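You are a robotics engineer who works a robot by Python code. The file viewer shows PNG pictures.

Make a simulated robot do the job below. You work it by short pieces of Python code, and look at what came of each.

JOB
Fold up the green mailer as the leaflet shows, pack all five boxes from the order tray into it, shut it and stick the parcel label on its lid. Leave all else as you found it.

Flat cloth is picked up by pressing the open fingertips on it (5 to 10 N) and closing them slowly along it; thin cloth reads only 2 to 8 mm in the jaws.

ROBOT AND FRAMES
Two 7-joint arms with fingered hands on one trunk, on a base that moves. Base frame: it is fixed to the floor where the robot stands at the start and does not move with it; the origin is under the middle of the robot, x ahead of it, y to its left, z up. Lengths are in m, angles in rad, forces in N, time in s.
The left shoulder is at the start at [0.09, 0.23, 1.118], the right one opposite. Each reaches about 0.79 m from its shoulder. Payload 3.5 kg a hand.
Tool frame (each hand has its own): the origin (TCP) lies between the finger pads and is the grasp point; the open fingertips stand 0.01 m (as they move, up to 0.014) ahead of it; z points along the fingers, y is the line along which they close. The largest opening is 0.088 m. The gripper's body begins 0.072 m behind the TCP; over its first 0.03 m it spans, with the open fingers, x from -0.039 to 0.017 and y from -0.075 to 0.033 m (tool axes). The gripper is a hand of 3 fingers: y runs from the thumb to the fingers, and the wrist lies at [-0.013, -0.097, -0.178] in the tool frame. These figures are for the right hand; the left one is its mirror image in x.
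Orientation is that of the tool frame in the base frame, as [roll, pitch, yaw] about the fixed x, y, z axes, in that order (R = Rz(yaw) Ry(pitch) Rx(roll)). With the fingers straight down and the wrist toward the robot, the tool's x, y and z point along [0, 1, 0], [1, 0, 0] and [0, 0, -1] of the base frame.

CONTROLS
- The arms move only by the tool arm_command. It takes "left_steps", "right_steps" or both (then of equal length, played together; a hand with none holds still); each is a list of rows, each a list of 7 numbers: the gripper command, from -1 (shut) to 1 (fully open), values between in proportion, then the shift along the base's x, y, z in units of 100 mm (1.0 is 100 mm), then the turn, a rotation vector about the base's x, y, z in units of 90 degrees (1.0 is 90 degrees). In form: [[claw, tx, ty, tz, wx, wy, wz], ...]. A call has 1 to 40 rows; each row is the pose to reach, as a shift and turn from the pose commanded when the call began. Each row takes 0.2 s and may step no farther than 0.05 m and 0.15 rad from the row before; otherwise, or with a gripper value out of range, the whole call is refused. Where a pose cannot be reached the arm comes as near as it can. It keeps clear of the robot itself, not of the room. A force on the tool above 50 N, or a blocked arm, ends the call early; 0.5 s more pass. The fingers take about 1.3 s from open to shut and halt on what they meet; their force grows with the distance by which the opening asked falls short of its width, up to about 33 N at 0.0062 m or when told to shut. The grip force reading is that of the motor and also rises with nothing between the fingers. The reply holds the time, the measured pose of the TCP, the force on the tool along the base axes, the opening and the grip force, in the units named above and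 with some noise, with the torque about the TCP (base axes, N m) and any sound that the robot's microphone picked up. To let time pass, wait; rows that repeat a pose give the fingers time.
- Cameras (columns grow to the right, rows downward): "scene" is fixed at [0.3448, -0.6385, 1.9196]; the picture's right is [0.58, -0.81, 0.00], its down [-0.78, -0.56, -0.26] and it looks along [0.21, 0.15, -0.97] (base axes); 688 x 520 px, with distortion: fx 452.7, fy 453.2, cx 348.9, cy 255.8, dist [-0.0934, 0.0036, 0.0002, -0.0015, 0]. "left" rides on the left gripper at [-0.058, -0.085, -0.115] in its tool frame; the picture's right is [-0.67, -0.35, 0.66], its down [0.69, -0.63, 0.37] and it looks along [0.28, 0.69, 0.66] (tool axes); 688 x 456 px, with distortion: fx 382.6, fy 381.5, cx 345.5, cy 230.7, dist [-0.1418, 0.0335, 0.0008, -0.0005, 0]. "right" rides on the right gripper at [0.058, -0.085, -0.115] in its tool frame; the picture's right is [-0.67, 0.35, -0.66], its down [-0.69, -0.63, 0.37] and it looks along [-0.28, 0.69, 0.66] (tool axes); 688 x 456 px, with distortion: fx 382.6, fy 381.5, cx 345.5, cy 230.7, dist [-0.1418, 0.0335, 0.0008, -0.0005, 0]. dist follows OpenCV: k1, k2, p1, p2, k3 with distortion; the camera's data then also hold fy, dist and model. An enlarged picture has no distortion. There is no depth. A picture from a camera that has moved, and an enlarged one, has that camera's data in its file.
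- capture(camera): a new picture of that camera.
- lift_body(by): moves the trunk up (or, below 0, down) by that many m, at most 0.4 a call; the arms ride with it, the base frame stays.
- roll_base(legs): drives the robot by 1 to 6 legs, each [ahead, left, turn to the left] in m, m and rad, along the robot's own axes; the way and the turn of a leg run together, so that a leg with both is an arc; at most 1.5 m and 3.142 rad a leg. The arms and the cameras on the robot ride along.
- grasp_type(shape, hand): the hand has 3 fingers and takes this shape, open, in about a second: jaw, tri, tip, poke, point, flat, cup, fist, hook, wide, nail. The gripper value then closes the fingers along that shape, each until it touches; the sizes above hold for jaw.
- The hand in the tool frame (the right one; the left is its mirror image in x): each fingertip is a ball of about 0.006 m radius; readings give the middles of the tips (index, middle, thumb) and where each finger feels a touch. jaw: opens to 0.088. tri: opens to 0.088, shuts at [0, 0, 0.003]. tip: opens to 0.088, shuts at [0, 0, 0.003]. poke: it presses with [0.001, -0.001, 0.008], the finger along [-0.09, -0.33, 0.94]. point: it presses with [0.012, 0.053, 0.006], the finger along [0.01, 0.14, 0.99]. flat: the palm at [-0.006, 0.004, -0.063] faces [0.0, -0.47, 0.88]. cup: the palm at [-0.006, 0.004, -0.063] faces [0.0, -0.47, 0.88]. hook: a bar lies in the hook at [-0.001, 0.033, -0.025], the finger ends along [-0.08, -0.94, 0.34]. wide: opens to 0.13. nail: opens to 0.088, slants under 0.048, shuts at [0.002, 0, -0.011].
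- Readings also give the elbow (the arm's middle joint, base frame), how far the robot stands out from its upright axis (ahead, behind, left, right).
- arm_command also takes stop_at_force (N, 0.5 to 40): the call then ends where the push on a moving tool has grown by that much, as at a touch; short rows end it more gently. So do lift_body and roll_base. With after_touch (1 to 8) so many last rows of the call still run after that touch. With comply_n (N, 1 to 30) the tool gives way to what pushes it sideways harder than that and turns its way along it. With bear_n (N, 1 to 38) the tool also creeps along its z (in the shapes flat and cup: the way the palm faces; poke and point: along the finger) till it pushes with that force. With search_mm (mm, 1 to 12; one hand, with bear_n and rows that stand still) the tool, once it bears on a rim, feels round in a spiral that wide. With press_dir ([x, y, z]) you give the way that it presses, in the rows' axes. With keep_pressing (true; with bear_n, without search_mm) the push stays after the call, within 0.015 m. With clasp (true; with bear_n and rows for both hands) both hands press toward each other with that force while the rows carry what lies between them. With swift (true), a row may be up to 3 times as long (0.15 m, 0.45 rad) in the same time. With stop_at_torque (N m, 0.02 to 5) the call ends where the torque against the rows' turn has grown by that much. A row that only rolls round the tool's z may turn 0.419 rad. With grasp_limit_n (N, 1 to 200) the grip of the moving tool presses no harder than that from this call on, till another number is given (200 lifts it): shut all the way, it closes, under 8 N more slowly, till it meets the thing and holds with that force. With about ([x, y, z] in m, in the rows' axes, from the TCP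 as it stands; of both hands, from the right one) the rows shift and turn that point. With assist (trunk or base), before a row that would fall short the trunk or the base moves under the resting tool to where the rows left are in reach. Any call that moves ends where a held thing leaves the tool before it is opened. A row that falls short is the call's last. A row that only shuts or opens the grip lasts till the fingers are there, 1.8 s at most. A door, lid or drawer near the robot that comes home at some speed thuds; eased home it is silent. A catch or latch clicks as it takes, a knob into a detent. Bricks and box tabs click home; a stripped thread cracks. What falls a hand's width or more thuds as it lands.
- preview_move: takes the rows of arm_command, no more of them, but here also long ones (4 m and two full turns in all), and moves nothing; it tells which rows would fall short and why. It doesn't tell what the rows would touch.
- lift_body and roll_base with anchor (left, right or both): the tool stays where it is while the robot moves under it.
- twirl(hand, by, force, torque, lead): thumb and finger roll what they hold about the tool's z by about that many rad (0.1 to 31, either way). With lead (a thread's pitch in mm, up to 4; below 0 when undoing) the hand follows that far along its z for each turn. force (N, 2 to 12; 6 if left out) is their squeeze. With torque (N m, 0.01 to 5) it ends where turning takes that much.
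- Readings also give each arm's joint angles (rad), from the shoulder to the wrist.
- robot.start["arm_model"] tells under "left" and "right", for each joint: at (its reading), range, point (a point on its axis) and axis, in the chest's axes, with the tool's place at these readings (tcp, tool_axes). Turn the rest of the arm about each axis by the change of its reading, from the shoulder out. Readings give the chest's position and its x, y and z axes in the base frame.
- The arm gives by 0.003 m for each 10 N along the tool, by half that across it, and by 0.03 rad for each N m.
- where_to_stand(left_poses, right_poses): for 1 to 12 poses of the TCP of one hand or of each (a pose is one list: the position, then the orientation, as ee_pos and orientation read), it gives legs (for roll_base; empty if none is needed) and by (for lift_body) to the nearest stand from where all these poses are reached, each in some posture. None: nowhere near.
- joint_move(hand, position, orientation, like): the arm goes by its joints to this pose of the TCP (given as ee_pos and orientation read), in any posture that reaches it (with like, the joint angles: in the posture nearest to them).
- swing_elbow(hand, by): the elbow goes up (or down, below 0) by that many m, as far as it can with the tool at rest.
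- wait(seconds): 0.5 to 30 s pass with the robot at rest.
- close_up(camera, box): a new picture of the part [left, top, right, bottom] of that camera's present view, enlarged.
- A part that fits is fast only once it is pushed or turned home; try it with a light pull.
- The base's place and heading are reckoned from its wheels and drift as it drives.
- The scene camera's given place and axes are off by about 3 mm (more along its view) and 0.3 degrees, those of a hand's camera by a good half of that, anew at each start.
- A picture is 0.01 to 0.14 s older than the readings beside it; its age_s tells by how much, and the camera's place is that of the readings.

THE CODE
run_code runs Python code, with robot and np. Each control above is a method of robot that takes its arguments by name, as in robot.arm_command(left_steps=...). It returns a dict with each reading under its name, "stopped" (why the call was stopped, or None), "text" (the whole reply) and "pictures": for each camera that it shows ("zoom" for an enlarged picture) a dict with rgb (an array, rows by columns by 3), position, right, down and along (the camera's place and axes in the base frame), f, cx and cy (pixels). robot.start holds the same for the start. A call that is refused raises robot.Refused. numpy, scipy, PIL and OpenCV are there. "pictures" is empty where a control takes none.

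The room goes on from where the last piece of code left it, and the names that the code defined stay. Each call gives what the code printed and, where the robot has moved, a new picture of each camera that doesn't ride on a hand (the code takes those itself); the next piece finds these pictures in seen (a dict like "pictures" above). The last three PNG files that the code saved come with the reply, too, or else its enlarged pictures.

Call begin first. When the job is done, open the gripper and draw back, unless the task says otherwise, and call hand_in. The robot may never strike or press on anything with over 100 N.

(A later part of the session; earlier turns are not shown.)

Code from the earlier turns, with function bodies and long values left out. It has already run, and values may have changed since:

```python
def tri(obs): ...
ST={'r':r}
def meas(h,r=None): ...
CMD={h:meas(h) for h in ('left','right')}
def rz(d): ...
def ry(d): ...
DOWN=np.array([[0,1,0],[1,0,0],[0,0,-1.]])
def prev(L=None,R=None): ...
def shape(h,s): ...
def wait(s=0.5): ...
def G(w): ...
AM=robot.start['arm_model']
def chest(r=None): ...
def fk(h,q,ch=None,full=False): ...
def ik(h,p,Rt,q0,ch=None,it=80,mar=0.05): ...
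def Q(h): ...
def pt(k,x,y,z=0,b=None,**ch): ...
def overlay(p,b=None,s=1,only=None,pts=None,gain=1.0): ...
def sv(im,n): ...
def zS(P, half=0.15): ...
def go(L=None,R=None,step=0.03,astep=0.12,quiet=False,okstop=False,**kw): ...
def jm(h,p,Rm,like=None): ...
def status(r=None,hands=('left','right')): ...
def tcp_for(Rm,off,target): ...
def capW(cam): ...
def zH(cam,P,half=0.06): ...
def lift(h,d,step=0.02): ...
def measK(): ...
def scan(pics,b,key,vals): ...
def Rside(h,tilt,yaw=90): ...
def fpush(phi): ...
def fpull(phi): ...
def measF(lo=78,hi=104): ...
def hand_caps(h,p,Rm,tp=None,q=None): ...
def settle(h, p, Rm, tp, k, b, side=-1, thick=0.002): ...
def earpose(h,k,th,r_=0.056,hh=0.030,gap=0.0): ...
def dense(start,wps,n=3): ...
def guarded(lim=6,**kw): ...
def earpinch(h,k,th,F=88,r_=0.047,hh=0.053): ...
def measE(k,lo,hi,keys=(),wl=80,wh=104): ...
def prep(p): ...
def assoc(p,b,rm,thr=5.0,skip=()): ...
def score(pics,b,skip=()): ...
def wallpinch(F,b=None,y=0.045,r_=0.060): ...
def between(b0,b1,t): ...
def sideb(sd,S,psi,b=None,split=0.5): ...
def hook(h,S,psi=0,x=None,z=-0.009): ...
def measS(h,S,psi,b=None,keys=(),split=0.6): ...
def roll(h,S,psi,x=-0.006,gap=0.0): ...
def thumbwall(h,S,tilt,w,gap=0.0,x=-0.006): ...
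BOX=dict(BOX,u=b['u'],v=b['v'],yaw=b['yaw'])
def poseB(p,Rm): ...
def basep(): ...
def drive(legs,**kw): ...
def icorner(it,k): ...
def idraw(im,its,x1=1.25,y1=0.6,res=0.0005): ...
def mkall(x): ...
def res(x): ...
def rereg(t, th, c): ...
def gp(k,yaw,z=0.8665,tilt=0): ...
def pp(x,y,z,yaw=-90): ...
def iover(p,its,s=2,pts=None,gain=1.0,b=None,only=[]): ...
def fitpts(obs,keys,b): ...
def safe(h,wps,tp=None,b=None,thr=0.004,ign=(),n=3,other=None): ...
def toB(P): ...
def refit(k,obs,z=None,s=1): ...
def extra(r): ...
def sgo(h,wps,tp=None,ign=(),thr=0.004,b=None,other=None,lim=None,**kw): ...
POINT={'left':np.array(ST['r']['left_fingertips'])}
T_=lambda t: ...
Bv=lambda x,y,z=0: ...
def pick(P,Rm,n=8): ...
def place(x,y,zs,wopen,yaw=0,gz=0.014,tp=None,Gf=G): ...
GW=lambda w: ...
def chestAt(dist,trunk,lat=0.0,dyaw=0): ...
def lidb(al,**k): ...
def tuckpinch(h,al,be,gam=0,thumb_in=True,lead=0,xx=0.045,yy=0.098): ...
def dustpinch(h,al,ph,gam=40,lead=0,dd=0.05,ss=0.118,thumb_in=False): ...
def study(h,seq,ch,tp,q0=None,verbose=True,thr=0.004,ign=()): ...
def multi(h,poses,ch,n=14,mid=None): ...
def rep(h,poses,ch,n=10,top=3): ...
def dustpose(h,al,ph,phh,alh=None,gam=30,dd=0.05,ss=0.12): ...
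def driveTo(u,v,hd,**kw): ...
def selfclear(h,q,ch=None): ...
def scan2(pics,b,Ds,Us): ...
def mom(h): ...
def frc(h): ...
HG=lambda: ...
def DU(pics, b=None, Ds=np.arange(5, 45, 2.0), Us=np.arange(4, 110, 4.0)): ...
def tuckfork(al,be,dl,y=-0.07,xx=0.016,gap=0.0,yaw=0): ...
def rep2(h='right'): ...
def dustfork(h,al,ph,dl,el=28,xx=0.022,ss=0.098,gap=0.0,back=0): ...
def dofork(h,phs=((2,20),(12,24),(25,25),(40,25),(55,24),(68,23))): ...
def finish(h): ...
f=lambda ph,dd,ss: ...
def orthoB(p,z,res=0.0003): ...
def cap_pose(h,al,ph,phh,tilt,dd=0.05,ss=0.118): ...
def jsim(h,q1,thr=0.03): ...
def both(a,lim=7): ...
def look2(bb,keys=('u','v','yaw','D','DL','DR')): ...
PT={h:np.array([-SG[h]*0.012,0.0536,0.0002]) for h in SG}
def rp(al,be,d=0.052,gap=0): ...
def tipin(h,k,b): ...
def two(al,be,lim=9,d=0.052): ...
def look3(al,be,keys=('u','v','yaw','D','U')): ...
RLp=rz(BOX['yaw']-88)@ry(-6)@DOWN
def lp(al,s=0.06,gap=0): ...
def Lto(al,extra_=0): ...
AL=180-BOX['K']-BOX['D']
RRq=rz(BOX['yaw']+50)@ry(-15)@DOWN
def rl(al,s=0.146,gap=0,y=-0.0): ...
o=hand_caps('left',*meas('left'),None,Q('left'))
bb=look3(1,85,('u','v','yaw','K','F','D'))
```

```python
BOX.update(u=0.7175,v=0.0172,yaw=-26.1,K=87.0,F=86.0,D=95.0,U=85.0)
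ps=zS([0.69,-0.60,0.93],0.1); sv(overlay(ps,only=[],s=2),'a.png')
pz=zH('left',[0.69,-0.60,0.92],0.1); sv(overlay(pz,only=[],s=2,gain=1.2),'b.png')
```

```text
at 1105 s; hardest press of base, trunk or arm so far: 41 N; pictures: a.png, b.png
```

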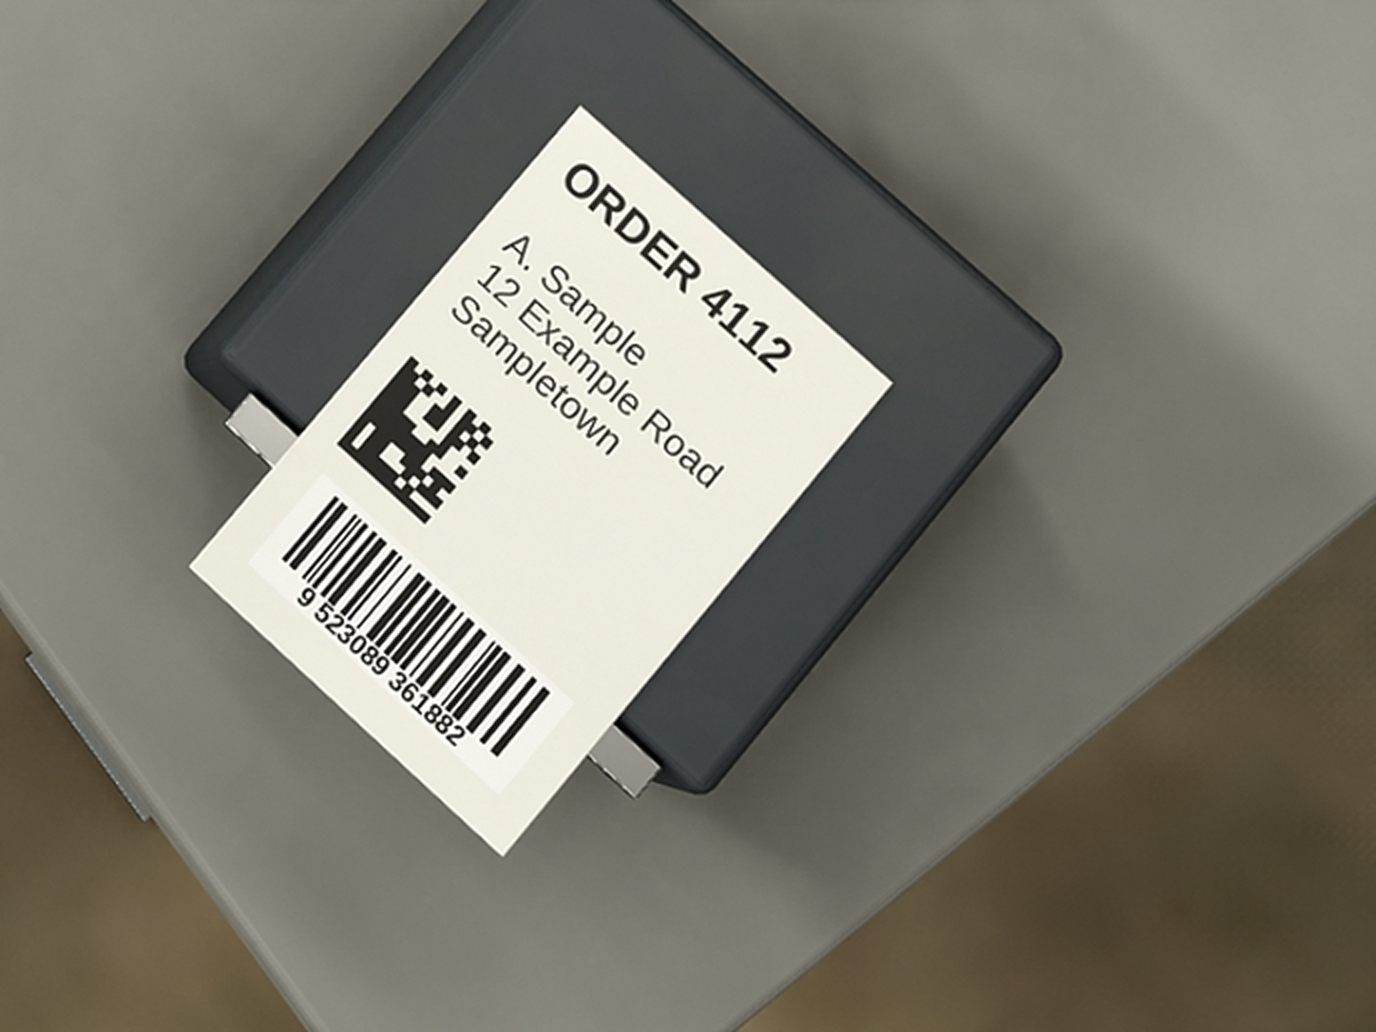

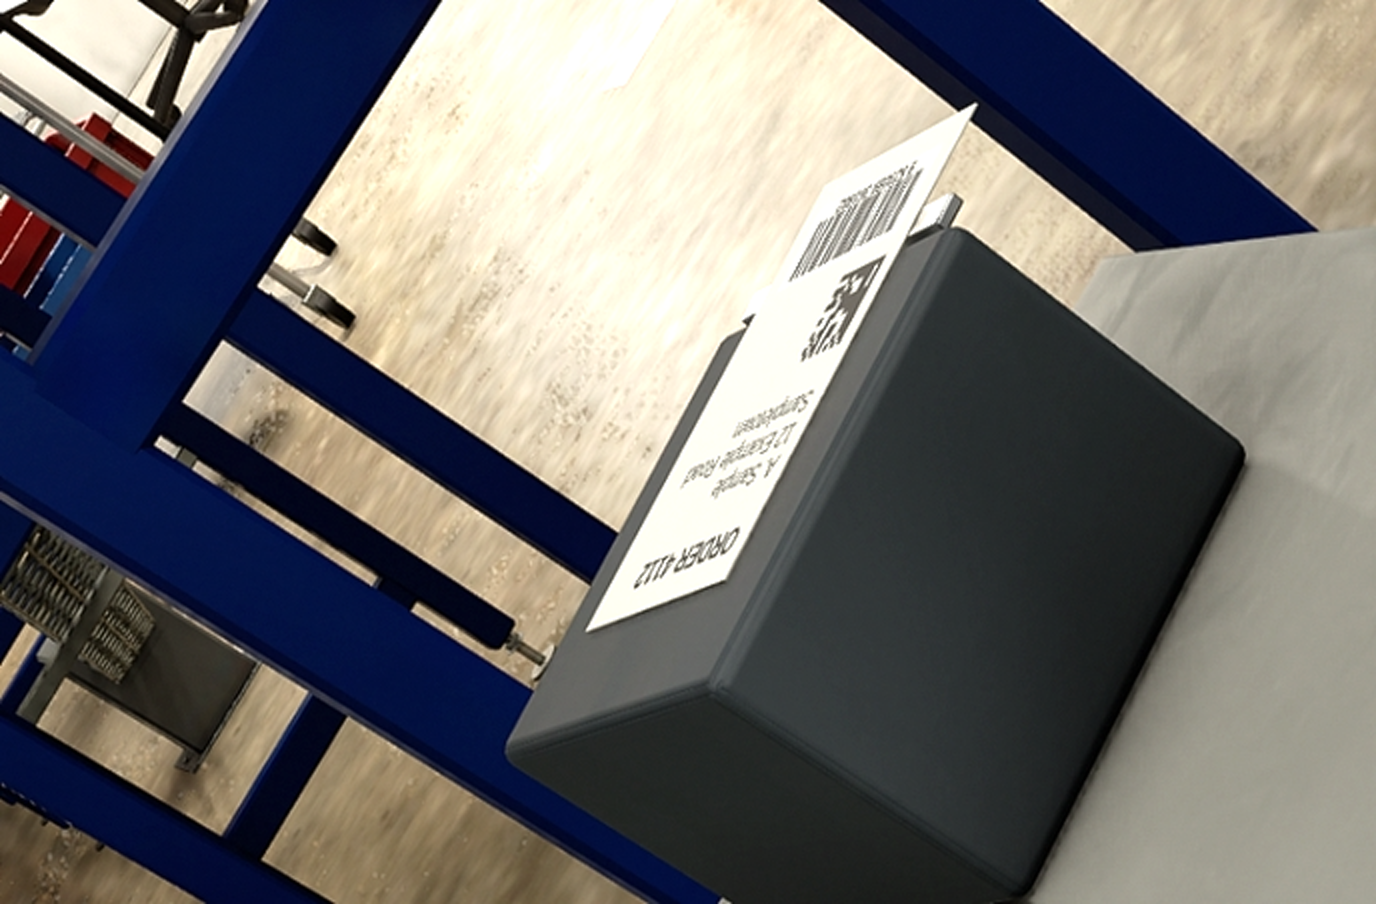

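```python
h2=lambda uv:(np.array(uv)+0.5)/2-0.5
LC={}
for n,a,c in [('TL',(581,105),(724,581)),('TR',(893,383),(587,631)),('BR',(503,856),(822,187)),('BL',(189,566),(976,103))]:
    LC[n],e=tri([(ps,h2(a)),(pz,h2(c))]); print(n,LC[n].round(4),e)
print('bar',tri([(ps,h2((226,424))),(pz,h2((955,192)))]))
c=np.mean(list(LC.values()),0); ax=(LC['TL']+LC['TR']-LC['BL']-LC['BR'])/2; print(c,np.linalg.norm(ax),np.degrees(np.arctan2(ax[1],ax[0])),np.linalg.norm(LC['TL']-LC['TR']))
print(basep())
```

```text
TL [ 0.7186 -0.5305  0.9246] [array([-5.4,  2.4]), array([-4.2,  3.8])]
TR [ 0.735  -0.6046  0.9246] [array([-6.4,  3. ]), array([-4.7,  4.1])]
BR [ 0.6246 -0.6296  0.9245] [array([-5.6,  2.1]), array([-3.5,  3.5])]
BL [ 0.6077 -0.5555  0.9243] [array([-5.7,  1.9]), array([-3.7,  4. ])]
bar (array([ 0.6285, -0.539 ,  0.923 ]), [array([-6. ,  2.1]), array([-4.1,  4.3])])
[ 0.6715 -0.5801  0.9245] 0.1134606659497833 12.74244161413989 0.07586606341016021
[  0.2553   0.2489 -26.7042]
at 1105 s; hardest press of base, trunk or arm so far: 41 N; pictures: none, as the robot has not moved
```

```python
LAB=dict(c=c.copy(),yaw=12.7)
shape('right','jaw')
sgo('right',[(np.array([0.55,-0.05,1.02]),rz(BOX['yaw']+45)@ry(-30)@DOWN,G(0.03))],thr=0.01)
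sgo('left',[(pt('B',-0.02,0.22,0.22),RLp)],tp=POINT['left'],thr=0.01)
b0=basep(); BASE0=b0.copy()
d1=rz(b0[2]).T@np.array([-0.10,0,0]); d2=rz(b0[2]).T@np.array([0,-0.47,0])
drive([[float(d1[0]),float(d1[1]),0],[float(d2[0]),float(d2[1]),0]]); status()
def labpose(back=0.0,dz=0,tilt=86,inn=0.012):
    e=rz(LAB['yaw'])[:,0]; Rm=rz(LAB['yaw'])@ry(-tilt)@DOWN
    return LAB['c']-e*(0.0567-inn+0.002+back)+[0,0,dz],Rm
rep('right',[labpose(0.07,0.03),labpose(0.04),labpose(0),labpose(0,0.03)],chest())
wait(0.5); pr=capW('right'); pl=capW('left')
sv(overlay(pr,s=1.5,pts=list(LC.values())),'a.png'); sv(overlay(pl,s=1.5,pts=list(LC.values())),'b.png')
```

```text
right jaw [[0.0057, 0.049, 0.002], [-0.0092, 0.0472, 0.0038], [0.0005, -0.0462, 0.0016]] 0.0804
R p=[ 0.5495 -0.0473  1.0212] d=[-0.5  2.7  1.2] z=[ 0.48  0.16 -0.87] y=[0.82 0.28 0.5 ] F=[-0.1  0.5 -0.2] w=0.0317 gf=7.5 q=[ 0.3  1.1 -0.5  2.4  0.9 -0.7  0.6] 
L p=[0.7972 0.2234 1.0738] d=[ 0.9 -0.2  0.8] z=[-0.04 -0.1  -0.99] y=[-0.39 -0.91  0.11] F=[0.6 0.3 0.1] w=0.0 gf=0.1 q=[ 1.   1.1 -0.7  1.5  2.4 -1.6 -0.5] 
stopped None base [  0.17    -0.2217 -25.501 ]
L p=[ 0.7099 -0.2419  1.0731] d=[0. 0. 0.] z=[-0.04 -0.1  -0.99] y=[-0.38 -0.92  0.1 ] F=[ 0.4 -0.6 -0.4] w=0.0 gf=0.1 q=[ 1.   1.1 -0.7  1.5  2.4 -1.6 -0.5] 
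R p=[ 0.4658 -0.5171  1.0205] d=[0. 0. 0.] z=[ 0.47  0.17 -0.87] y=[0.81 0.3  0.5 ] F=[0.  0.  0.1] w=0.0307 gf=0.1 q=[ 0.3  1.1 -0.5  2.4  0.9 -0.7  0.6] 
  err 0.000 mar 0.87 q6min 1.3 [ 0.5  0.8 -1.1  1.3  0.6  1.3 -0.4] [ 0.7  0.5 -1.2  0.9  0.5  1.4 -0.3] [ 0.7  0.6 -1.1  1.1  0.6  1.3 -0.3]
  err 0.000 mar 0.87 q6min 1.2 [ 0.4  0.7 -0.8  1.3  0.3  1.2 -0.2] [ 0.6  0.5 -0.9  0.9  0.2  1.3 -0.1] [ 0.6  0.5 -0.8  1.1  0.3  1.2 -0.1]
  err 0.000 mar 0.84 q6min 1.1 [ 0.3  0.6 -0.7  1.3  0.2  1.1 -0.1] [ 0.5  0.4 -0.7  0.9  0.1  1.3 -0.1] [ 0.5  0.5 -0.7  1.1  0.2  1.1 -0. ]
at 1113 s; hardest press of base, trunk or arm so far: 41 N; pictures: scene, a.png, b.png
```

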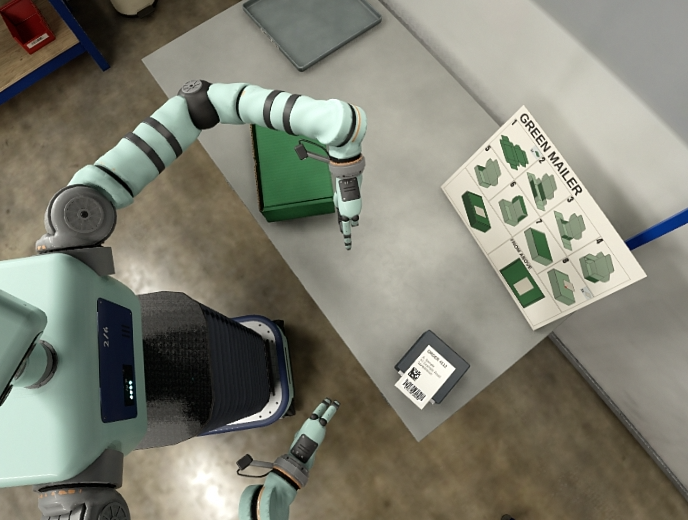

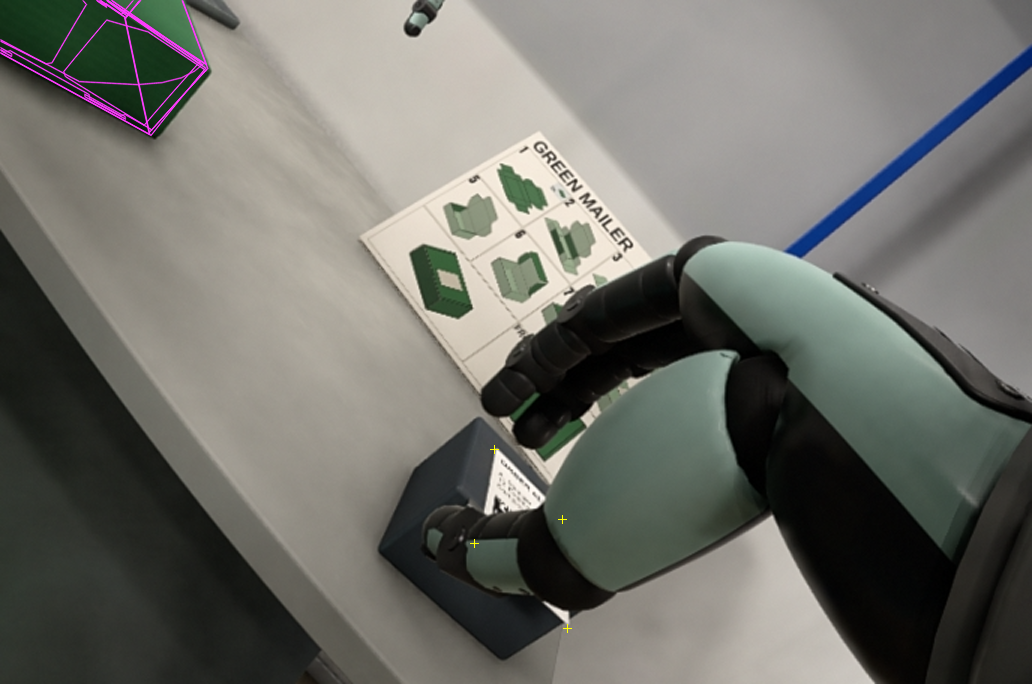

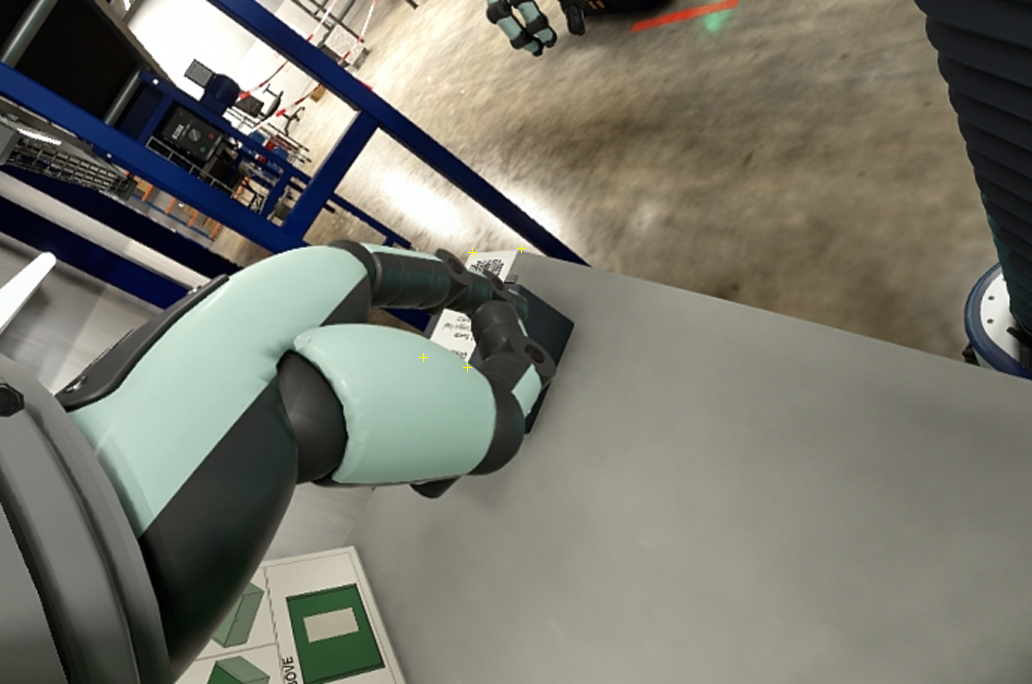

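```python
sgo('right',[(np.array([0.52,-0.60,1.02]),rz(15)@ry(-15)@DOWN),(np.array([0.585,-0.655,1.01]),rz(12)@DOWN)],thr=0.015)
sgo('left',[(np.array([0.74,-0.27,1.03]),rz(-100)@ry(-6)@DOWN)],tp=POINT['left'],thr=0.015)
wait(0.5); pr=capW('right'); pl=zH('left',c,0.1)
sv(overlay(pr,only=[],s=2,pts=list(LC.values())),'a.png'); sv(overlay(pl,only=[],s=2,pts=list(LC.values())),'b.png')
```

```text
R p=[ 0.5854 -0.6538  1.0099] d=[ 0.4  1.2 -0.1] z=[ 0.    0.01 -1.  ] y=[0.98 0.21 0.  ] F=[-0.7  0.7  0. ] w=0.0306 gf=0.1 q=[ 1.   1.  -0.9  1.6  1.6 -1.2  0.4] 
L p=[ 0.742  -0.2702  1.0281] d=[ 2.  -0.2 -1.9] z=[-0.02 -0.1  -0.99] y=[-0.18 -0.98  0.11] F=[ 0.3 -0.1 -0.4] w=0.0 gf=0.0 q=[ 1.   1.  -0.7  1.4  2.2 -1.4 -0.4]
at 1116 s; hardest press of base, trunk or arm so far: 41 N; pictures: scene, a.png, b.png
```

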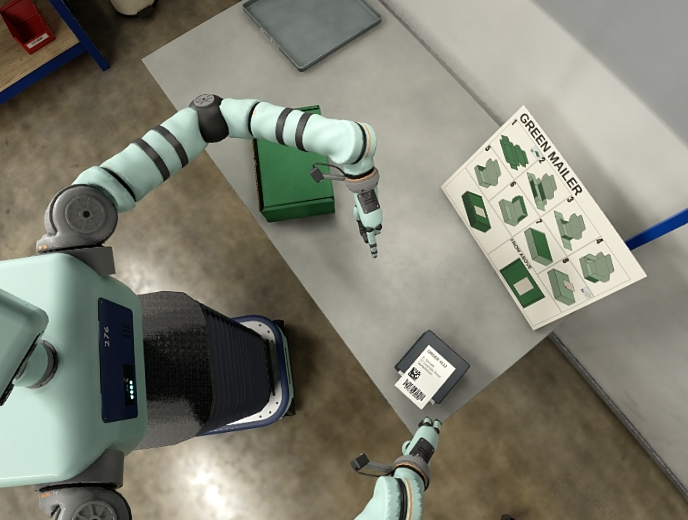

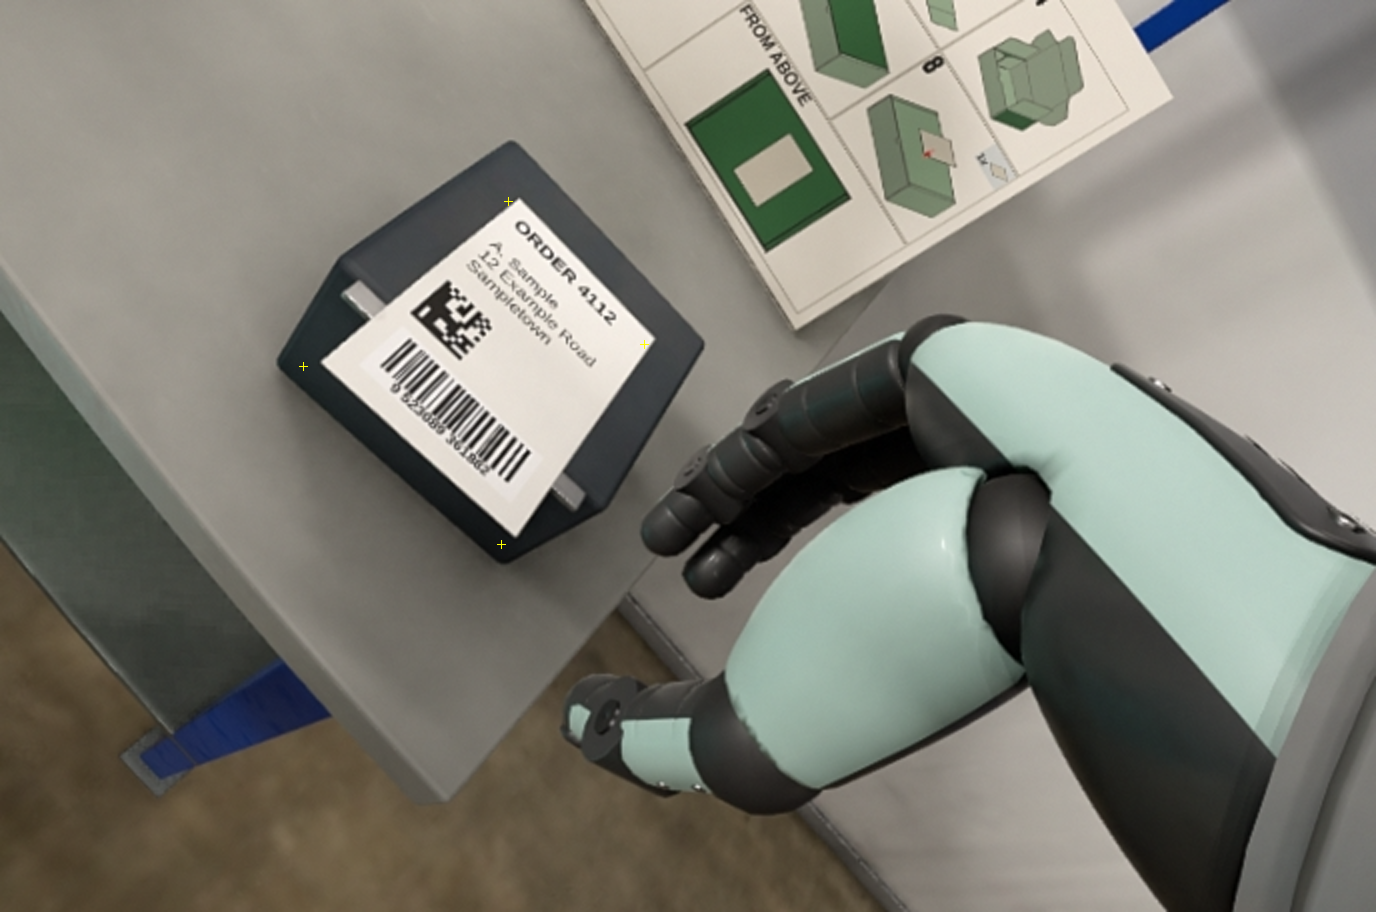

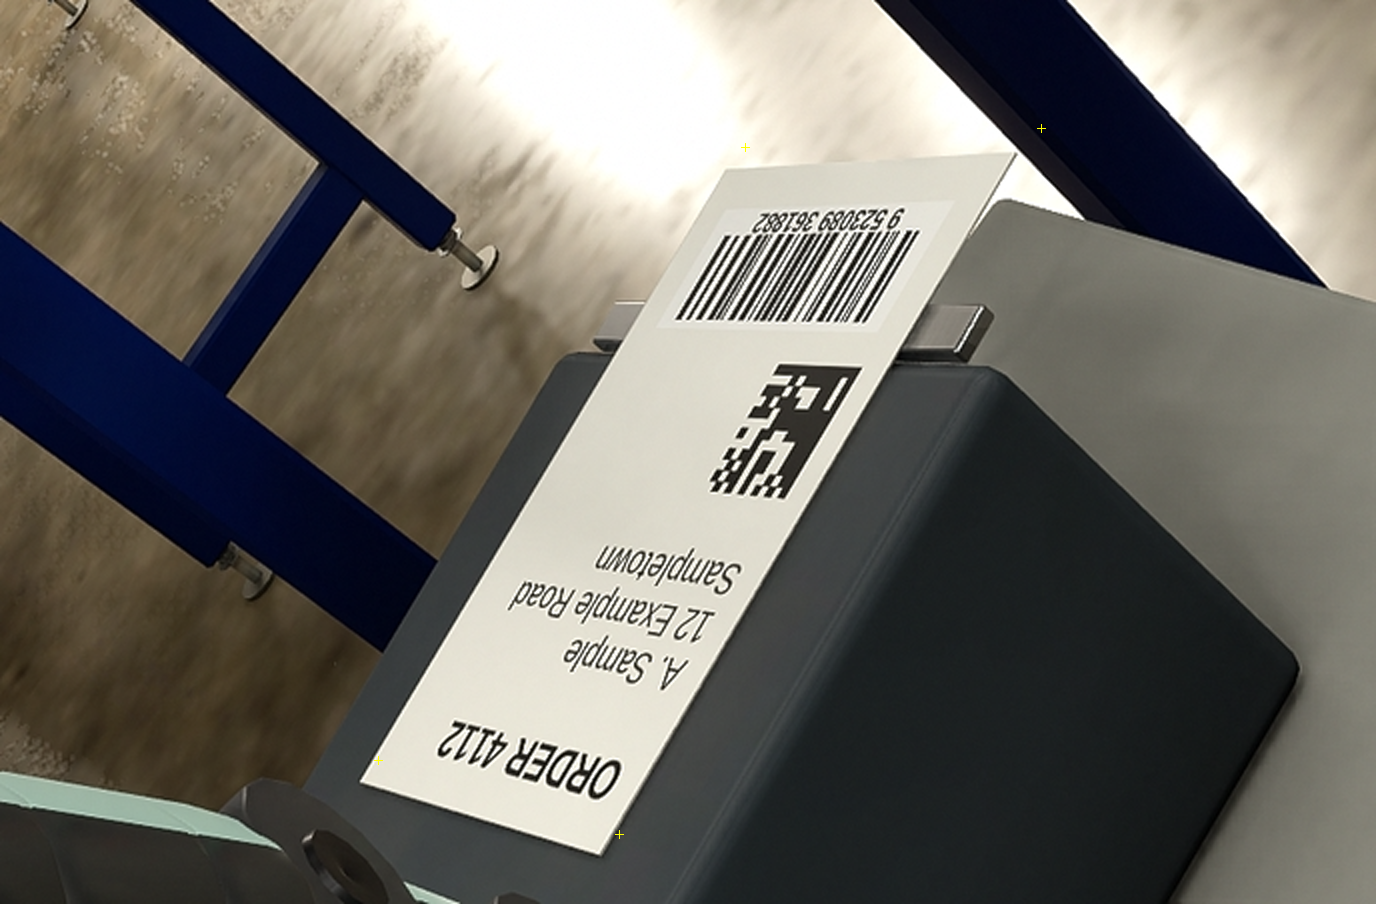

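```python
pairs={'TL':((519,198),(601,855)),'TR':((656,340),(360,782)),'BR':((516,538),(723,169)),'BL':((321,362),(1015,153))}
for k,(a,b) in pairs.items():
    print(k, tri([(pr,h2(a)),(pl,h2(b))]))
print(LAB); print(LC)
status()
```

```text
TL (array([ 0.7229, -0.5309,  0.9253]), [array([-0.9,  0.3]), array([-2.6,  0.3])])
TR (array([ 0.7401, -0.6056,  0.9253]), [array([-1.2,  0.4]), array([-3.3,  0. ])])
BR (array([ 0.6294, -0.631 ,  0.925 ]), [array([-0.6,  0.2]), array([-1.3,  0.4])])
BL (array([ 0.6126, -0.5569,  0.9246]), [array([-0.6,  0.2]), array([-1.2,  0.6])])
{'c': array([ 0.6715, -0.5801,  0.9245]), 'yaw': 12.7}
{'TL': array([ 0.7186, -0.5305,  0.9246]), 'TR': array([ 0.735 , -0.6046,  0.9246]), 'BR': array([ 0.6246, -0.6296,  0.9245]), 'BL': array([ 0.6077, -0.5555,  0.9243])}
L p=[ 0.7422 -0.2702  1.028 ] d=[ 2.2 -0.2 -2. ] z=[-0.02 -0.1  -0.99] y=[-0.18 -0.98  0.11] F=[-0.2  1.3  0.6] w=0.0 gf=0.0 q=[ 1.   1.  -0.7  1.4  2.2 -1.4 -0.4] 
R p=[ 0.5846 -0.6533  1.0093] d=[-0.4  1.7 -0.7] z=[-0. -0. -1.] y=[ 0.98  0.21 -0.  ] F=[ 0.5  0.1 -0.6] w=0.0306 gf=0.0 q=[ 1.   1.  -0.9  1.6  1.6 -1.2  0.4]
at 1116 s; hardest press of base, trunk or arm so far: 41 N; pictures: none, as the robot has not moved
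```

```python
LC={k:tri([(pr,h2(a)),(pl,h2(b))])[0] for k,(a,b) in pairs.items()}
c=np.mean(list(LC.values()),0); e=(LC['TL']+LC['TR']-LC['BL']-LC['BR']); 
LAB=dict(c=c,yaw=np.degrees(np.arctan2(e[1],e[0]))); print(LAB)
sv(pr,'a.png') if False else None
from PIL import Image
Image.fromarray(pr['rgb']).resize((1376,912)).save('a.png'); Image.fromarray(pl['rgb']).save('b.png')
print(labpose(0.04),labpose(0))
```

```text
{'c': array([ 0.6763, -0.5811,  0.925 ]), 'yaw': np.float64(13.076602933277682)}
(array([ 0.5918, -0.6007,  0.925 ]), array([[-0.2263,  0.0679,  0.9717],
       [ 0.9741,  0.0158,  0.2257],
       [ 0.    ,  0.9976, -0.0698]])) (array([ 0.6308, -0.5917,  0.925 ]), array([[-0.2263,  0.0679,  0.9717],
       [ 0.9741,  0.0158,  0.2257],
       [ 0.    ,  0.9976, -0.0698]]))
at 1116 s; hardest press of base, trunk or arm so far: 41 N; pictures: a.png, b.png
```

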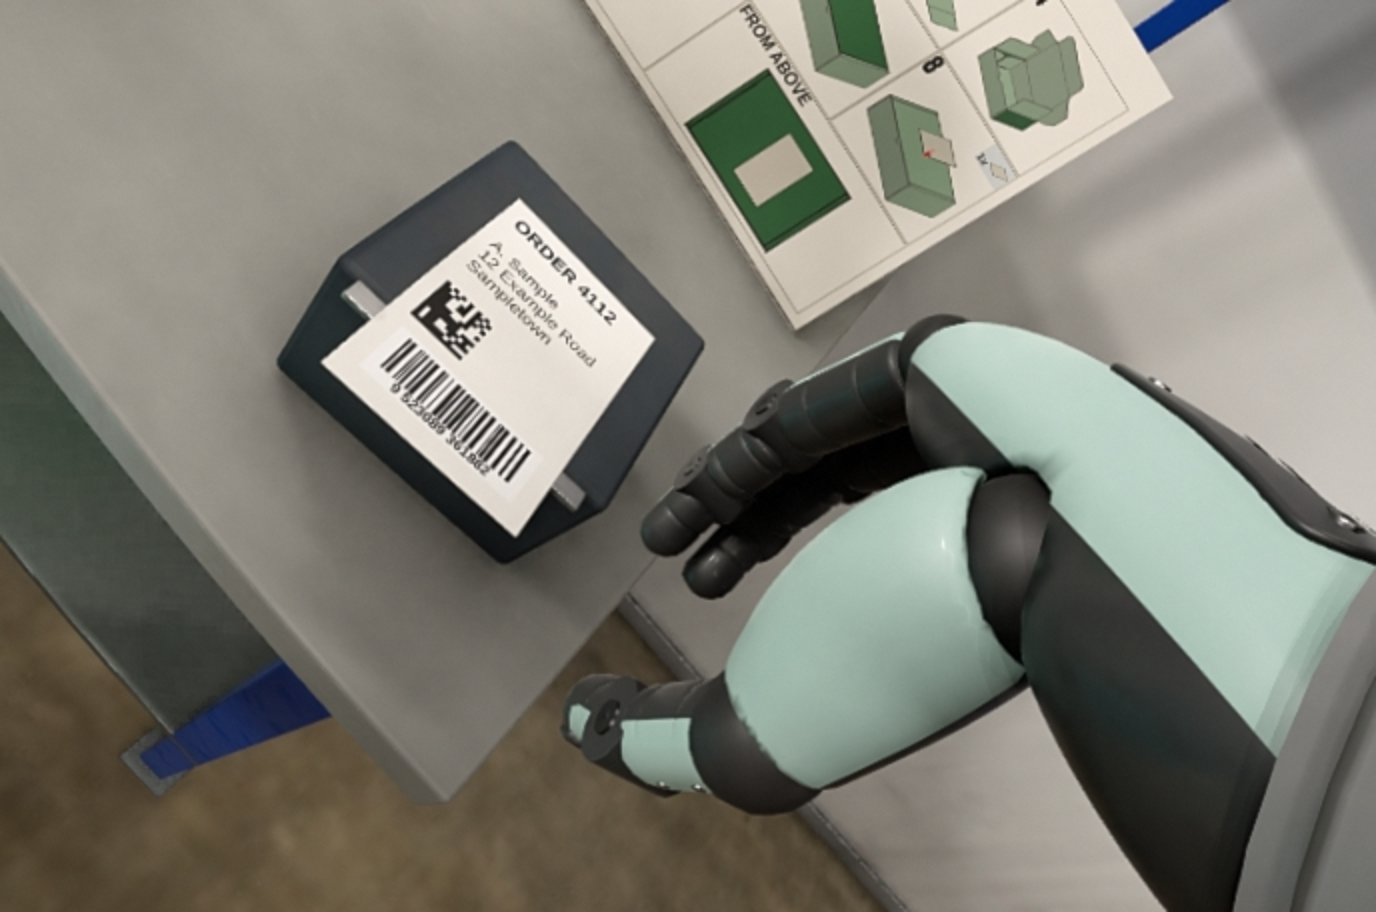

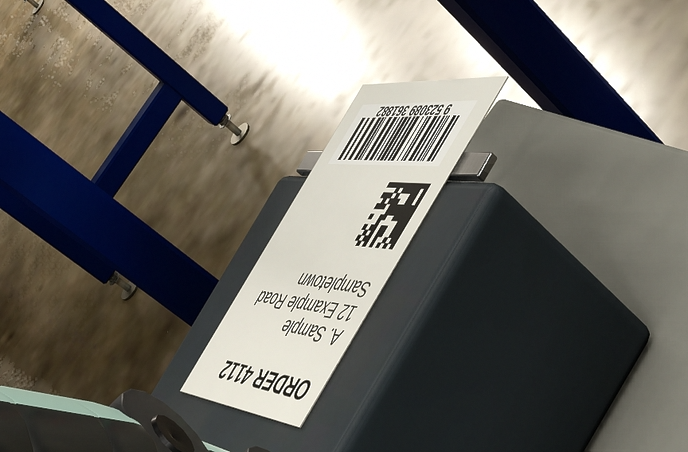

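```python
print(basep(), BASE0, BOX)
print(np.round(AM['right']['range'],2))
```

```text
[  0.17    -0.2216 -25.501 ] [  0.2553   0.2489 -26.7042] {'u': 0.7175, 'v': 0.0172, 'z': 0.853, 'yaw': -26.1, 'roll': 0.0, 'pitch': 0.0, 'F': 86.0, 'K': 87.0, 'FL': 90, 'FR': 90, 'KL': 90, 'KR': 90, 'SL': 90, 'SR': 90, 'TL': 90, 'TR': 90, 'IL': 90, 'IR': 90, 'D': 95.0, 'U': 85.0, 'DL': 88, 'DR': 88}
[[-1.15  2.97]
 [-0.4   2.57]
 [-2.57  2.57]
 [ 0.03  2.51]
 [-2.86  2.86]
 [-2.86  2.86]
 [-3.    3.  ]]
at 1116 s; hardest press of base, trunk or arm so far: 41 N; pictures: none, as the robot has not moved
```

```python
def toCur(pose,B0=None):
    B0=BASE0 if B0 is None else B0; b=basep(); Rr=rz(b[2]-B0[2])
    return (np.array([b[0],b[1],0])+Rr@(pose[0]-np.array([B0[0],B0[1],0])),Rr@pose[1])
def place0(th=22,dz=0):
    far=pt('D',0.083-0.0567,0,-0.003); far=far+Bv(0,-0.02,0)
    Rl=rz(BOX['yaw'])@ry(th)   # label frame, x to far end (down)
    Rm=Rl@ry(-86)@DOWN
    return (far-Rl[:,0]*(0.1135-0.010)+[0,0,dz],Rm)
print(toB(place0()[0]),place0()[1].round(2))
poses=[labpose(0.05,0.06),labpose(0.05),labpose(0),labpose(0,0.08)]
rep('right',poses,chest(),n=25,top=8)
print()
from scipy.spatial.transform import Rotation as Rot
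seq=dense(labpose(0,0.08),[toCur(place0(22,0.05)),toCur(place0(22))],4)
rep('right',[labpose(0.05),labpose(0)]+[s[:2] for s in seq],chest(),n=25,top=8)
```

```text
[-0.0347 -0.02    0.1186] [[ 0.44  0.39  0.81]
 [ 0.9  -0.19 -0.4 ]
 [ 0.    0.9  -0.44]]
  err 0.000 mar 0.83 q6min 1.4 [ 0.8  0.9 -1.4  1.4  0.8  1.5 -0.5] [ 0.8  0.6 -1.4  0.9  0.7  1.6 -0.4] [ 0.9  0.8 -1.4  1.3  0.9  1.4 -0.5]
  err 0.000 mar 0.83 q6min 1.3 [ 0.7  0.9 -1.3  1.4  0.8  1.4 -0.5] [ 0.8  0.6 -1.4  0.9  0.7  1.5 -0.4] [ 0.8  0.8 -1.3  1.3  0.8  1.3 -0.4]
  err 0.000 mar 0.83 q6min 1.5 [ 0.9  0.9 -1.6  1.4  0.9  1.6 -0.6] [ 0.9  0.6 -1.7  0.9  0.9  1.7 -0.5] [ 1.   0.8 -1.6  1.3  1.   1.5 -0.6]
  err 0.000 mar 0.83 q6min 1.2 [ 0.6  0.8 -1.1  1.4  0.7  1.3 -0.4] [ 0.7  0.5 -1.2  0.9  0.5  1.5 -0.3] [ 0.7  0.7 -1.1  1.3  0.7  1.2 -0.3]
  err 0.000 mar 0.83 q6min 1.2 [ 0.6  0.8 -1.1  1.4  0.6  1.2 -0.3] [ 0.7  0.5 -1.2  0.9  0.5  1.4 -0.3] [ 0.7  0.7 -1.1  1.3  0.7  1.2 -0.3]
  err 0.000 mar 0.83 q6min 1.1 [ 0.6  0.8 -1.   1.4  0.6  1.2 -0.3] [ 0.7  0.5 -1.1  0.9  0.5  1.4 -0.2] [ 0.7  0.7 -1.   1.3  0.7  1.1 -0.3]
  err 0.000 mar 0.82 q6min 0.9 [ 0.4  0.6 -0.6  1.4  0.2  1.  -0. ] [ 0.6  0.4 -0.7  0.9  0.1  1.3 -0. ] [ 0.5  0.6 -0.6  1.3  0.2  0.9  0. ]
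  err 0.000 mar 0.72 q6min 0.9 [ 0.3  0.5 -0.4  1.4 -0.1  0.9  0.3] [ 0.5  0.3 -0.4  0.9 -0.2  1.2  0.1] [ 0.4  0.4 -0.4  1.3 -0.1  0.9  0.3]

  err 0.000 mar 0.60 q6min 1.0 [ 0.6  0.7 -1.2  1.1  0.6  1.5 -0.4] [ 0.4  0.2 -0.9  1.9  1.6  1.3 -2.2] [ 0.4  0.3 -1.   1.8  1.5  1.3 -2. ]
  err 0.000 mar 0.59 q6min 1.2 [ 0.7  0.7 -1.4  1.1  0.7  1.6 -0.4] [ 0.6  0.4 -1.1  1.9  1.6  1.5 -2.2] [ 0.5  0.4 -1.1  1.8  1.5  1.5 -2. ]
  err 0.000 mar 0.59 q6min 1.4 [ 0.8  0.7 -1.6  1.1  0.8  1.7 -0.5] [ 0.7  0.4 -1.2  1.9  1.6  1.8 -2.2] [ 0.7  0.4 -1.3  1.8  1.5  1.7 -2. ]
  err 0.000 mar 0.58 q6min 1.7 [ 1.   0.7 -2.   1.1  1.   2.  -0.7] [ 1.   0.5 -1.6  1.9  1.6  2.2 -2.2] [ 1.   0.4 -1.6  1.8  1.6  2.1 -2. ]
  err 0.000 mar 0.05 q6min 2.2 [ 1.2  0.5 -2.5  1.1 -0.2 -2.4 -2.2] [ 1.5  0.4 -2.   1.9  0.8 -2.7 -2.9] [ 1.4  0.3 -2.1  1.8  0.8 -2.7 -2.9]
  err 0.000 mar 0.05 q6min 0.1 [ 0.3  0.   0.3  1.1  2.7 -1.4 -1.9] [-0.1 -0.4 -0.5  1.9  1.5  0.3 -2.1] [-0.  -0.2 -0.5  1.8  1.2  0.5 -1.8]
  err 0.000 mar 0.05 q6min 0.1 [ 0.3  0.   0.3  1.1  2.7 -1.4 -1.9] [-0.1 -0.4 -0.5  1.9  1.5  0.3 -2.1] [-0.  -0.2 -0.5  1.8  1.2  0.5 -1.8]
  err 0.000 mar 0.05 q6min 0.1 [ 0.3  0.   0.3  1.1  2.7 -1.4 -1.9] [-0.1 -0.4 -0.5  1.9  1.5  0.3 -2.1] [-0.  -0.2 -0.5  1.8  1.2  0.5 -1.8]
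at 1116 s; hardest press of base, trunk or arm so far: 41 N; pictures: none, as the robot has not moved
```

```python
P0=labpose(0.10,0.10); q1,e=ik('right',*P0,[0.7,0.9,-1.3,1.4,0.8,1.4,-0.5]); print(q1.round(2),e,P0[0])
jsim('right',q1)
q0=Q('right')
for t in np.linspace(0,1,9):
    p,Rm=fk('right',q0+(q1-q0)*t); print(p.round(3),Rm[:,2].round(2))
```

```text
[ 0.67  1.08 -1.28  1.66  0.82  1.37 -0.53] 8.15206842876793e-05 [ 0.5334 -0.6143  1.025 ]
   [ 0.19 -0.63  0.14] {'td-printer': 26}
   [ 0.2  -0.62  0.14] {'td-printer': 22}
   [ 0.2  -0.62  0.14] {'tp-printer': 26, 'td-printer': 19}
   [ 0.2  -0.61  0.14] {'tp-printer': 23, 'td-printer': 18}
   [ 0.2  -0.61  0.14] {'tp-printer': 22, 'td-printer': 18}
   [ 0.19 -0.61  0.14] {'tp-printer': 21, 'td-printer': 20}
   [ 0.18 -0.61  0.15] {'tp-printer': 22, 'td-printer': 23}
   [ 0.17 -0.61  0.15] {'tp-printer': 25, 'td-printer': 26}
right jsim worst 0.018 zmin 0.989
[ 0.583 -0.651  1.013] [ 0. -0. -1.]
[ 0.604 -0.64   0.998] [ 0.17  0.06 -0.98]
[ 0.618 -0.631  0.991] [ 0.34  0.1  -0.93]
[ 0.626 -0.623  0.989] [ 0.51  0.14 -0.85]
[ 0.625 -0.616  0.992] [ 0.66  0.18 -0.73]
[ 0.614 -0.611  0.999] [ 0.78  0.21 -0.58]
[ 0.595 -0.608  1.008] [ 0.88  0.23 -0.42]
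[ 0.568 -0.609  1.017] [ 0.94  0.24 -0.24]
[ 0.533 -0.614  1.025] [ 0.97  0.23 -0.07]
at 1116 s; hardest press of base, trunk or arm so far: 41 N; pictures: none, as the robot has not moved
```

```python
p,Rm=CMD['right']
sgo('right',[(p+[-0.04,0.0,0.04],Rm,G(0.03))])
P0=labpose(0.11,0.13); q1,e=ik('right',*P0,[0.7,0.9,-1.3,1.4,0.8,1.4,-0.5]); print(q1.round(2),e,P0[0])
if jsim('right',q1)>0.03:
    jm('right',*P0,like=q1)
```

```text
R p=[ 0.5459 -0.6544  1.0515] d=[0.9 0.6 1.5] z=[ 0. -0. -1.] y=[0.98 0.21 0.  ] F=[-0.7 -0.1  0.5] w=0.0306 gf=0.0 q=[ 1.   1.2 -0.8  1.8  1.7 -1.2  0.5] 
[ 0.68  1.17 -1.26  1.76  0.88  1.34 -0.54] 3.266974123787381e-06 [ 0.5236 -0.6166  1.055 ]
right jsim worst 1 zmin 1.027
Traceback (most recent call last):
  File "code190", line 5, in <module>
    jm('right',*P0,like=q1)
    ~~^^^^^^^^^^^^^^^^^^^^^
  File "code17", line 5, in jm
    r=upd(robot.joint_move(hand=h,position=list(map(float,RW@np.array(p))),orientation=eul(Rm),**kw)); CMD[h]=meas(h); status(hands=(h,)); return r
          ~~~~~~~~~~~~~~~~^^^^^^^^^^^^^^^^^^^^^^^^^^^^^^^^^^^^^^^^^^^^^^^^^^^^^^^^^^^^^^^^^^^^^^^^^^
Refused: it found no way there; nothing moved
at 1117 s; hardest press of base, trunk or arm so far: 41 N; pictures: scene
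```

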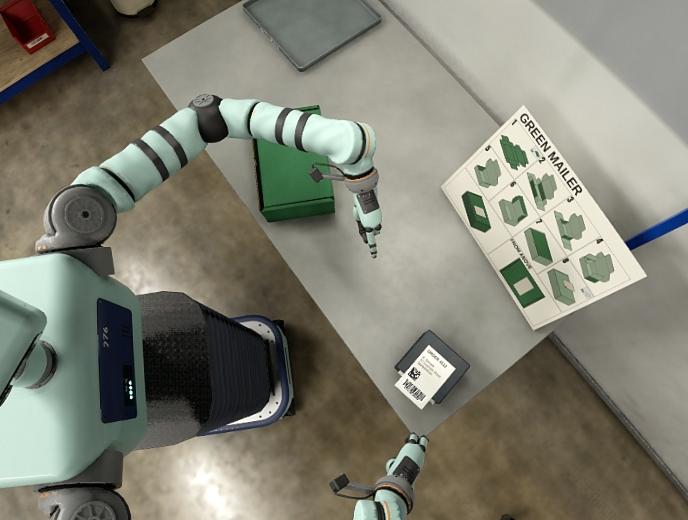

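```python
q0=Q('right')
path=[(*fk('right',q0+(q1-q0)*t),G(0.03)) for t in np.linspace(0,1,15)[1:]]
for w_ in path: print(w_[0].round(3),w_[1][:,2].round(2),w_[1][:,1].round(2))
r=prev(R=path)
print(safe('right',path,n=1))
```

```text
[ 0.558 -0.643  1.044] [ 0.1   0.04 -0.99] [0.97 0.23 0.1 ]
[ 0.57  -0.636  1.037] [ 0.19  0.08 -0.98] [0.95 0.24 0.2 ]
[ 0.581 -0.63   1.032] [ 0.29  0.11 -0.95] [0.92 0.24 0.31]
[ 0.589 -0.625  1.029] [ 0.38  0.14 -0.91] [0.88 0.25 0.41]
[ 0.595 -0.62   1.027] [ 0.48  0.17 -0.86] [0.83 0.25 0.51]
[ 0.599 -0.616  1.028] [ 0.57  0.19 -0.8 ] [0.76 0.24 0.6 ]
[ 0.599 -0.613  1.029] [ 0.65  0.21 -0.73] [0.69 0.24 0.68]
[ 0.597 -0.61   1.032] [ 0.72  0.23 -0.65] [0.61 0.22 0.76]
[ 0.592 -0.609  1.035] [ 0.79  0.24 -0.56] [0.53 0.2  0.83]
[ 0.583 -0.608  1.039] [ 0.85  0.25 -0.47] [0.44 0.18 0.88]
[ 0.572 -0.608  1.044] [ 0.89  0.25 -0.37] [0.34 0.15 0.93]
[ 0.558 -0.609  1.048] [ 0.93  0.25 -0.27] [0.25 0.11 0.96]
[ 0.542 -0.612  1.052] [ 0.96  0.24 -0.17] [0.16 0.07 0.99]
[ 0.524 -0.617  1.055] [ 0.97  0.23 -0.07] [0.07 0.02 1.  ]
every row is in reach
right fingertips at the last pose, as now bent (base frame): [[0.316, -0.742, 1.076], [0.316, -0.756, 1.076], [0.312, -0.746, 1.033]]
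True
at 1117 s; hardest press of base, trunk or arm so far: 41 N; pictures: scene
```

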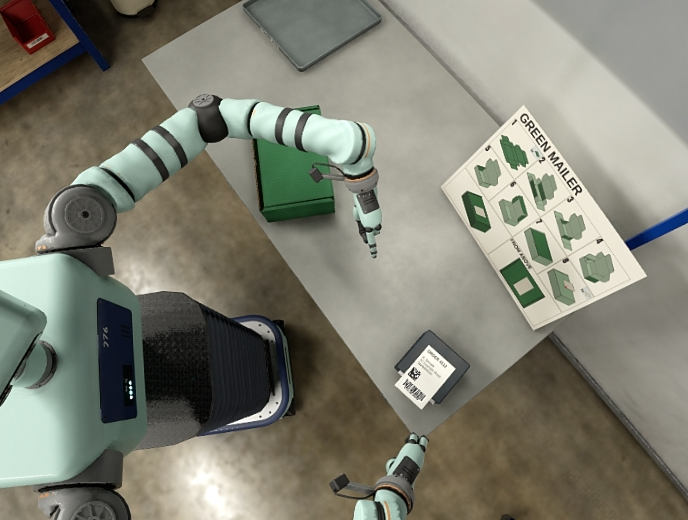

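```python
r=go(R=path,step=0.02,astep=0.08)
print(Q('right').round(2))
```

```text
R p=[ 0.5244 -0.6159  1.0559] d=[0.8 0.6 0.9] z=[ 0.97  0.22 -0.07] y=[0.07 0.02 1.  ] F=[ 0.  -0.7 -0.5] w=0.0306 gf=0.1 q=[ 0.1  0.2  0.2  1.8  2.5 -0.9 -1.6] 
[ 0.1   0.15  0.17  1.76  2.54 -0.92 -1.58]
at 1123 s; hardest press of base, trunk or arm so far: 41 N; pictures: scene
```

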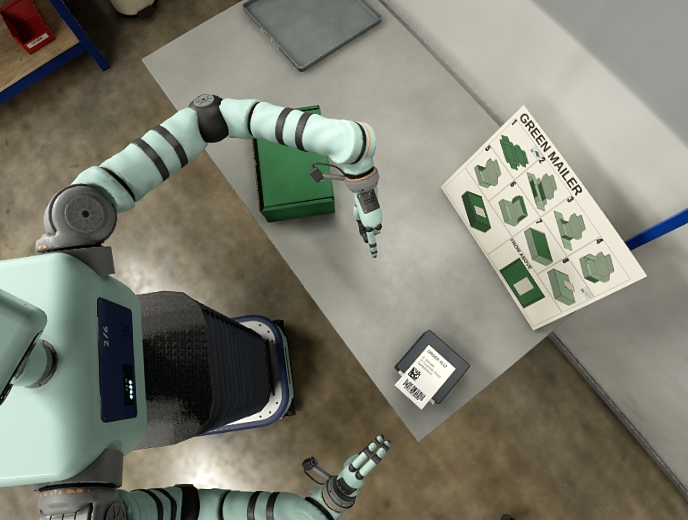

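```python
q0=Q('right')
cands=[]
for like in ([0.3,0.5,-0.4,1.7,-0.1,0.9,0.3],[0.5,0.8,-0.8,1.7,0.5,1.0,-0.2],[0.68,1.17,-1.26,1.76,0.88,1.34,-0.54]):
    q,e=ik('right',*P0,like); cands.append(q); print(q.round(2),e)
    jsim('right',q)
    print(np.array([fk('right',q0+(q-q0)*t)[0] for t in np.linspace(0,1,6)]).round(3))
```

```text
[ 0.12  0.65 -0.28  1.75 -0.    0.72  0.37] 0.00028475884099845753
   [ 0.15 -0.67  0.13] {'td-printer': 28}
   [ 0.16 -0.69  0.12] {'td-printer': 25}
   [ 0.16 -0.7   0.12] {'td-printer': 24}
   [ 0.17 -0.71  0.13] {'td-printer': 26}
right jsim worst 0.024 zmin 0.976
[[ 0.524 -0.613  1.059]
 [ 0.552 -0.635  0.999]
 [ 0.558 -0.677  0.975]
 [ 0.555 -0.704  0.996]
 [ 0.546 -0.685  1.037]
 [ 0.524 -0.616  1.055]]
[ 0.31  0.98 -0.7   1.76  0.63  0.96 -0.21] 0.0002538042346163562
   [ 0.15 -0.64  0.15] {'td-printer': 30}
   [ 0.16 -0.64  0.15] {'td-printer': 22}
   [ 0.17 -0.65  0.14] {'tp-printer': 27, 'td-printer': 19}
   [ 0.17 -0.66  0.14] {'tp-printer': 27, 'td-printer': 20}
   [ 0.17 -0.66  0.15] {'td-printer': 25}
right jsim worst 0.019 zmin 0.996
[[ 0.524 -0.613  1.059]
 [ 0.564 -0.616  1.018]
 [ 0.581 -0.638  0.996]
 [ 0.581 -0.658  1.006]
 [ 0.564 -0.652  1.034]
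 [ 0.523 -0.616  1.055]]
[ 0.67  1.17 -1.26  1.78  0.88  1.34 -0.54] 4.3622770315334445e-05
right jsim worst 1 zmin 1.018
[[ 0.524 -0.613  1.059]
 [ 0.588 -0.581  1.039]
 [ 0.617 -0.576  1.021]
 [ 0.616 -0.589  1.02 ]
 [ 0.585 -0.603  1.036]
 [ 0.524 -0.617  1.055]]
at 1123 s; hardest press of base, trunk or arm so far: 41 N; pictures: none, as the robot has not moved
```

```python
P0=labpose(0.15,0.14)
sgo('right',[(*P0,G(0.03))])
P1=labpose(0.15,0.10)
q1,e=ik('right',*P1,[0.67,1.17,-1.26,1.78,0.88,1.34,-0.54]); print(q1.round(2),e)
if jsim('right',q1)>0.03:
    try: jm('right',*P1,like=q1)
    except robot.Refused as ex: print('refused',ex)
```

```text
R p=[ 0.4842 -0.6252  1.0659] d=[-0.5  0.4  0.9] z=[ 0.97  0.22 -0.07] y=[0.07 0.02 1.  ] F=[-0.   0.1 -0.1] w=0.0306 gf=0.2 q=[ 0.   0.2  0.2  1.9  2.6 -0.9 -1.5] 
[ 0.57  1.2  -1.27  1.75  0.76  1.46 -0.55] 2.760166437058286e-05
   [ 0.15 -0.61  0.15] {'td-printer': 27}
   [ 0.15 -0.61  0.14] {'tp-printer': 24, 'td-printer': 19}
   [ 0.16 -0.61  0.14] {'tp-printer': 19, 'td-printer': 15}
   [ 0.16 -0.62  0.14] {'tp-printer': 19, 'td-printer': 14}
   [ 0.15 -0.62  0.14] {'tp-printer': 24, 'td-printer': 17}
   [ 0.15 -0.63  0.15] {'td-printer': 25}
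right jsim worst 0.014 zmin 0.992
at 1125 s; hardest press of base, trunk or arm so far: 41 N; pictures: scene
```

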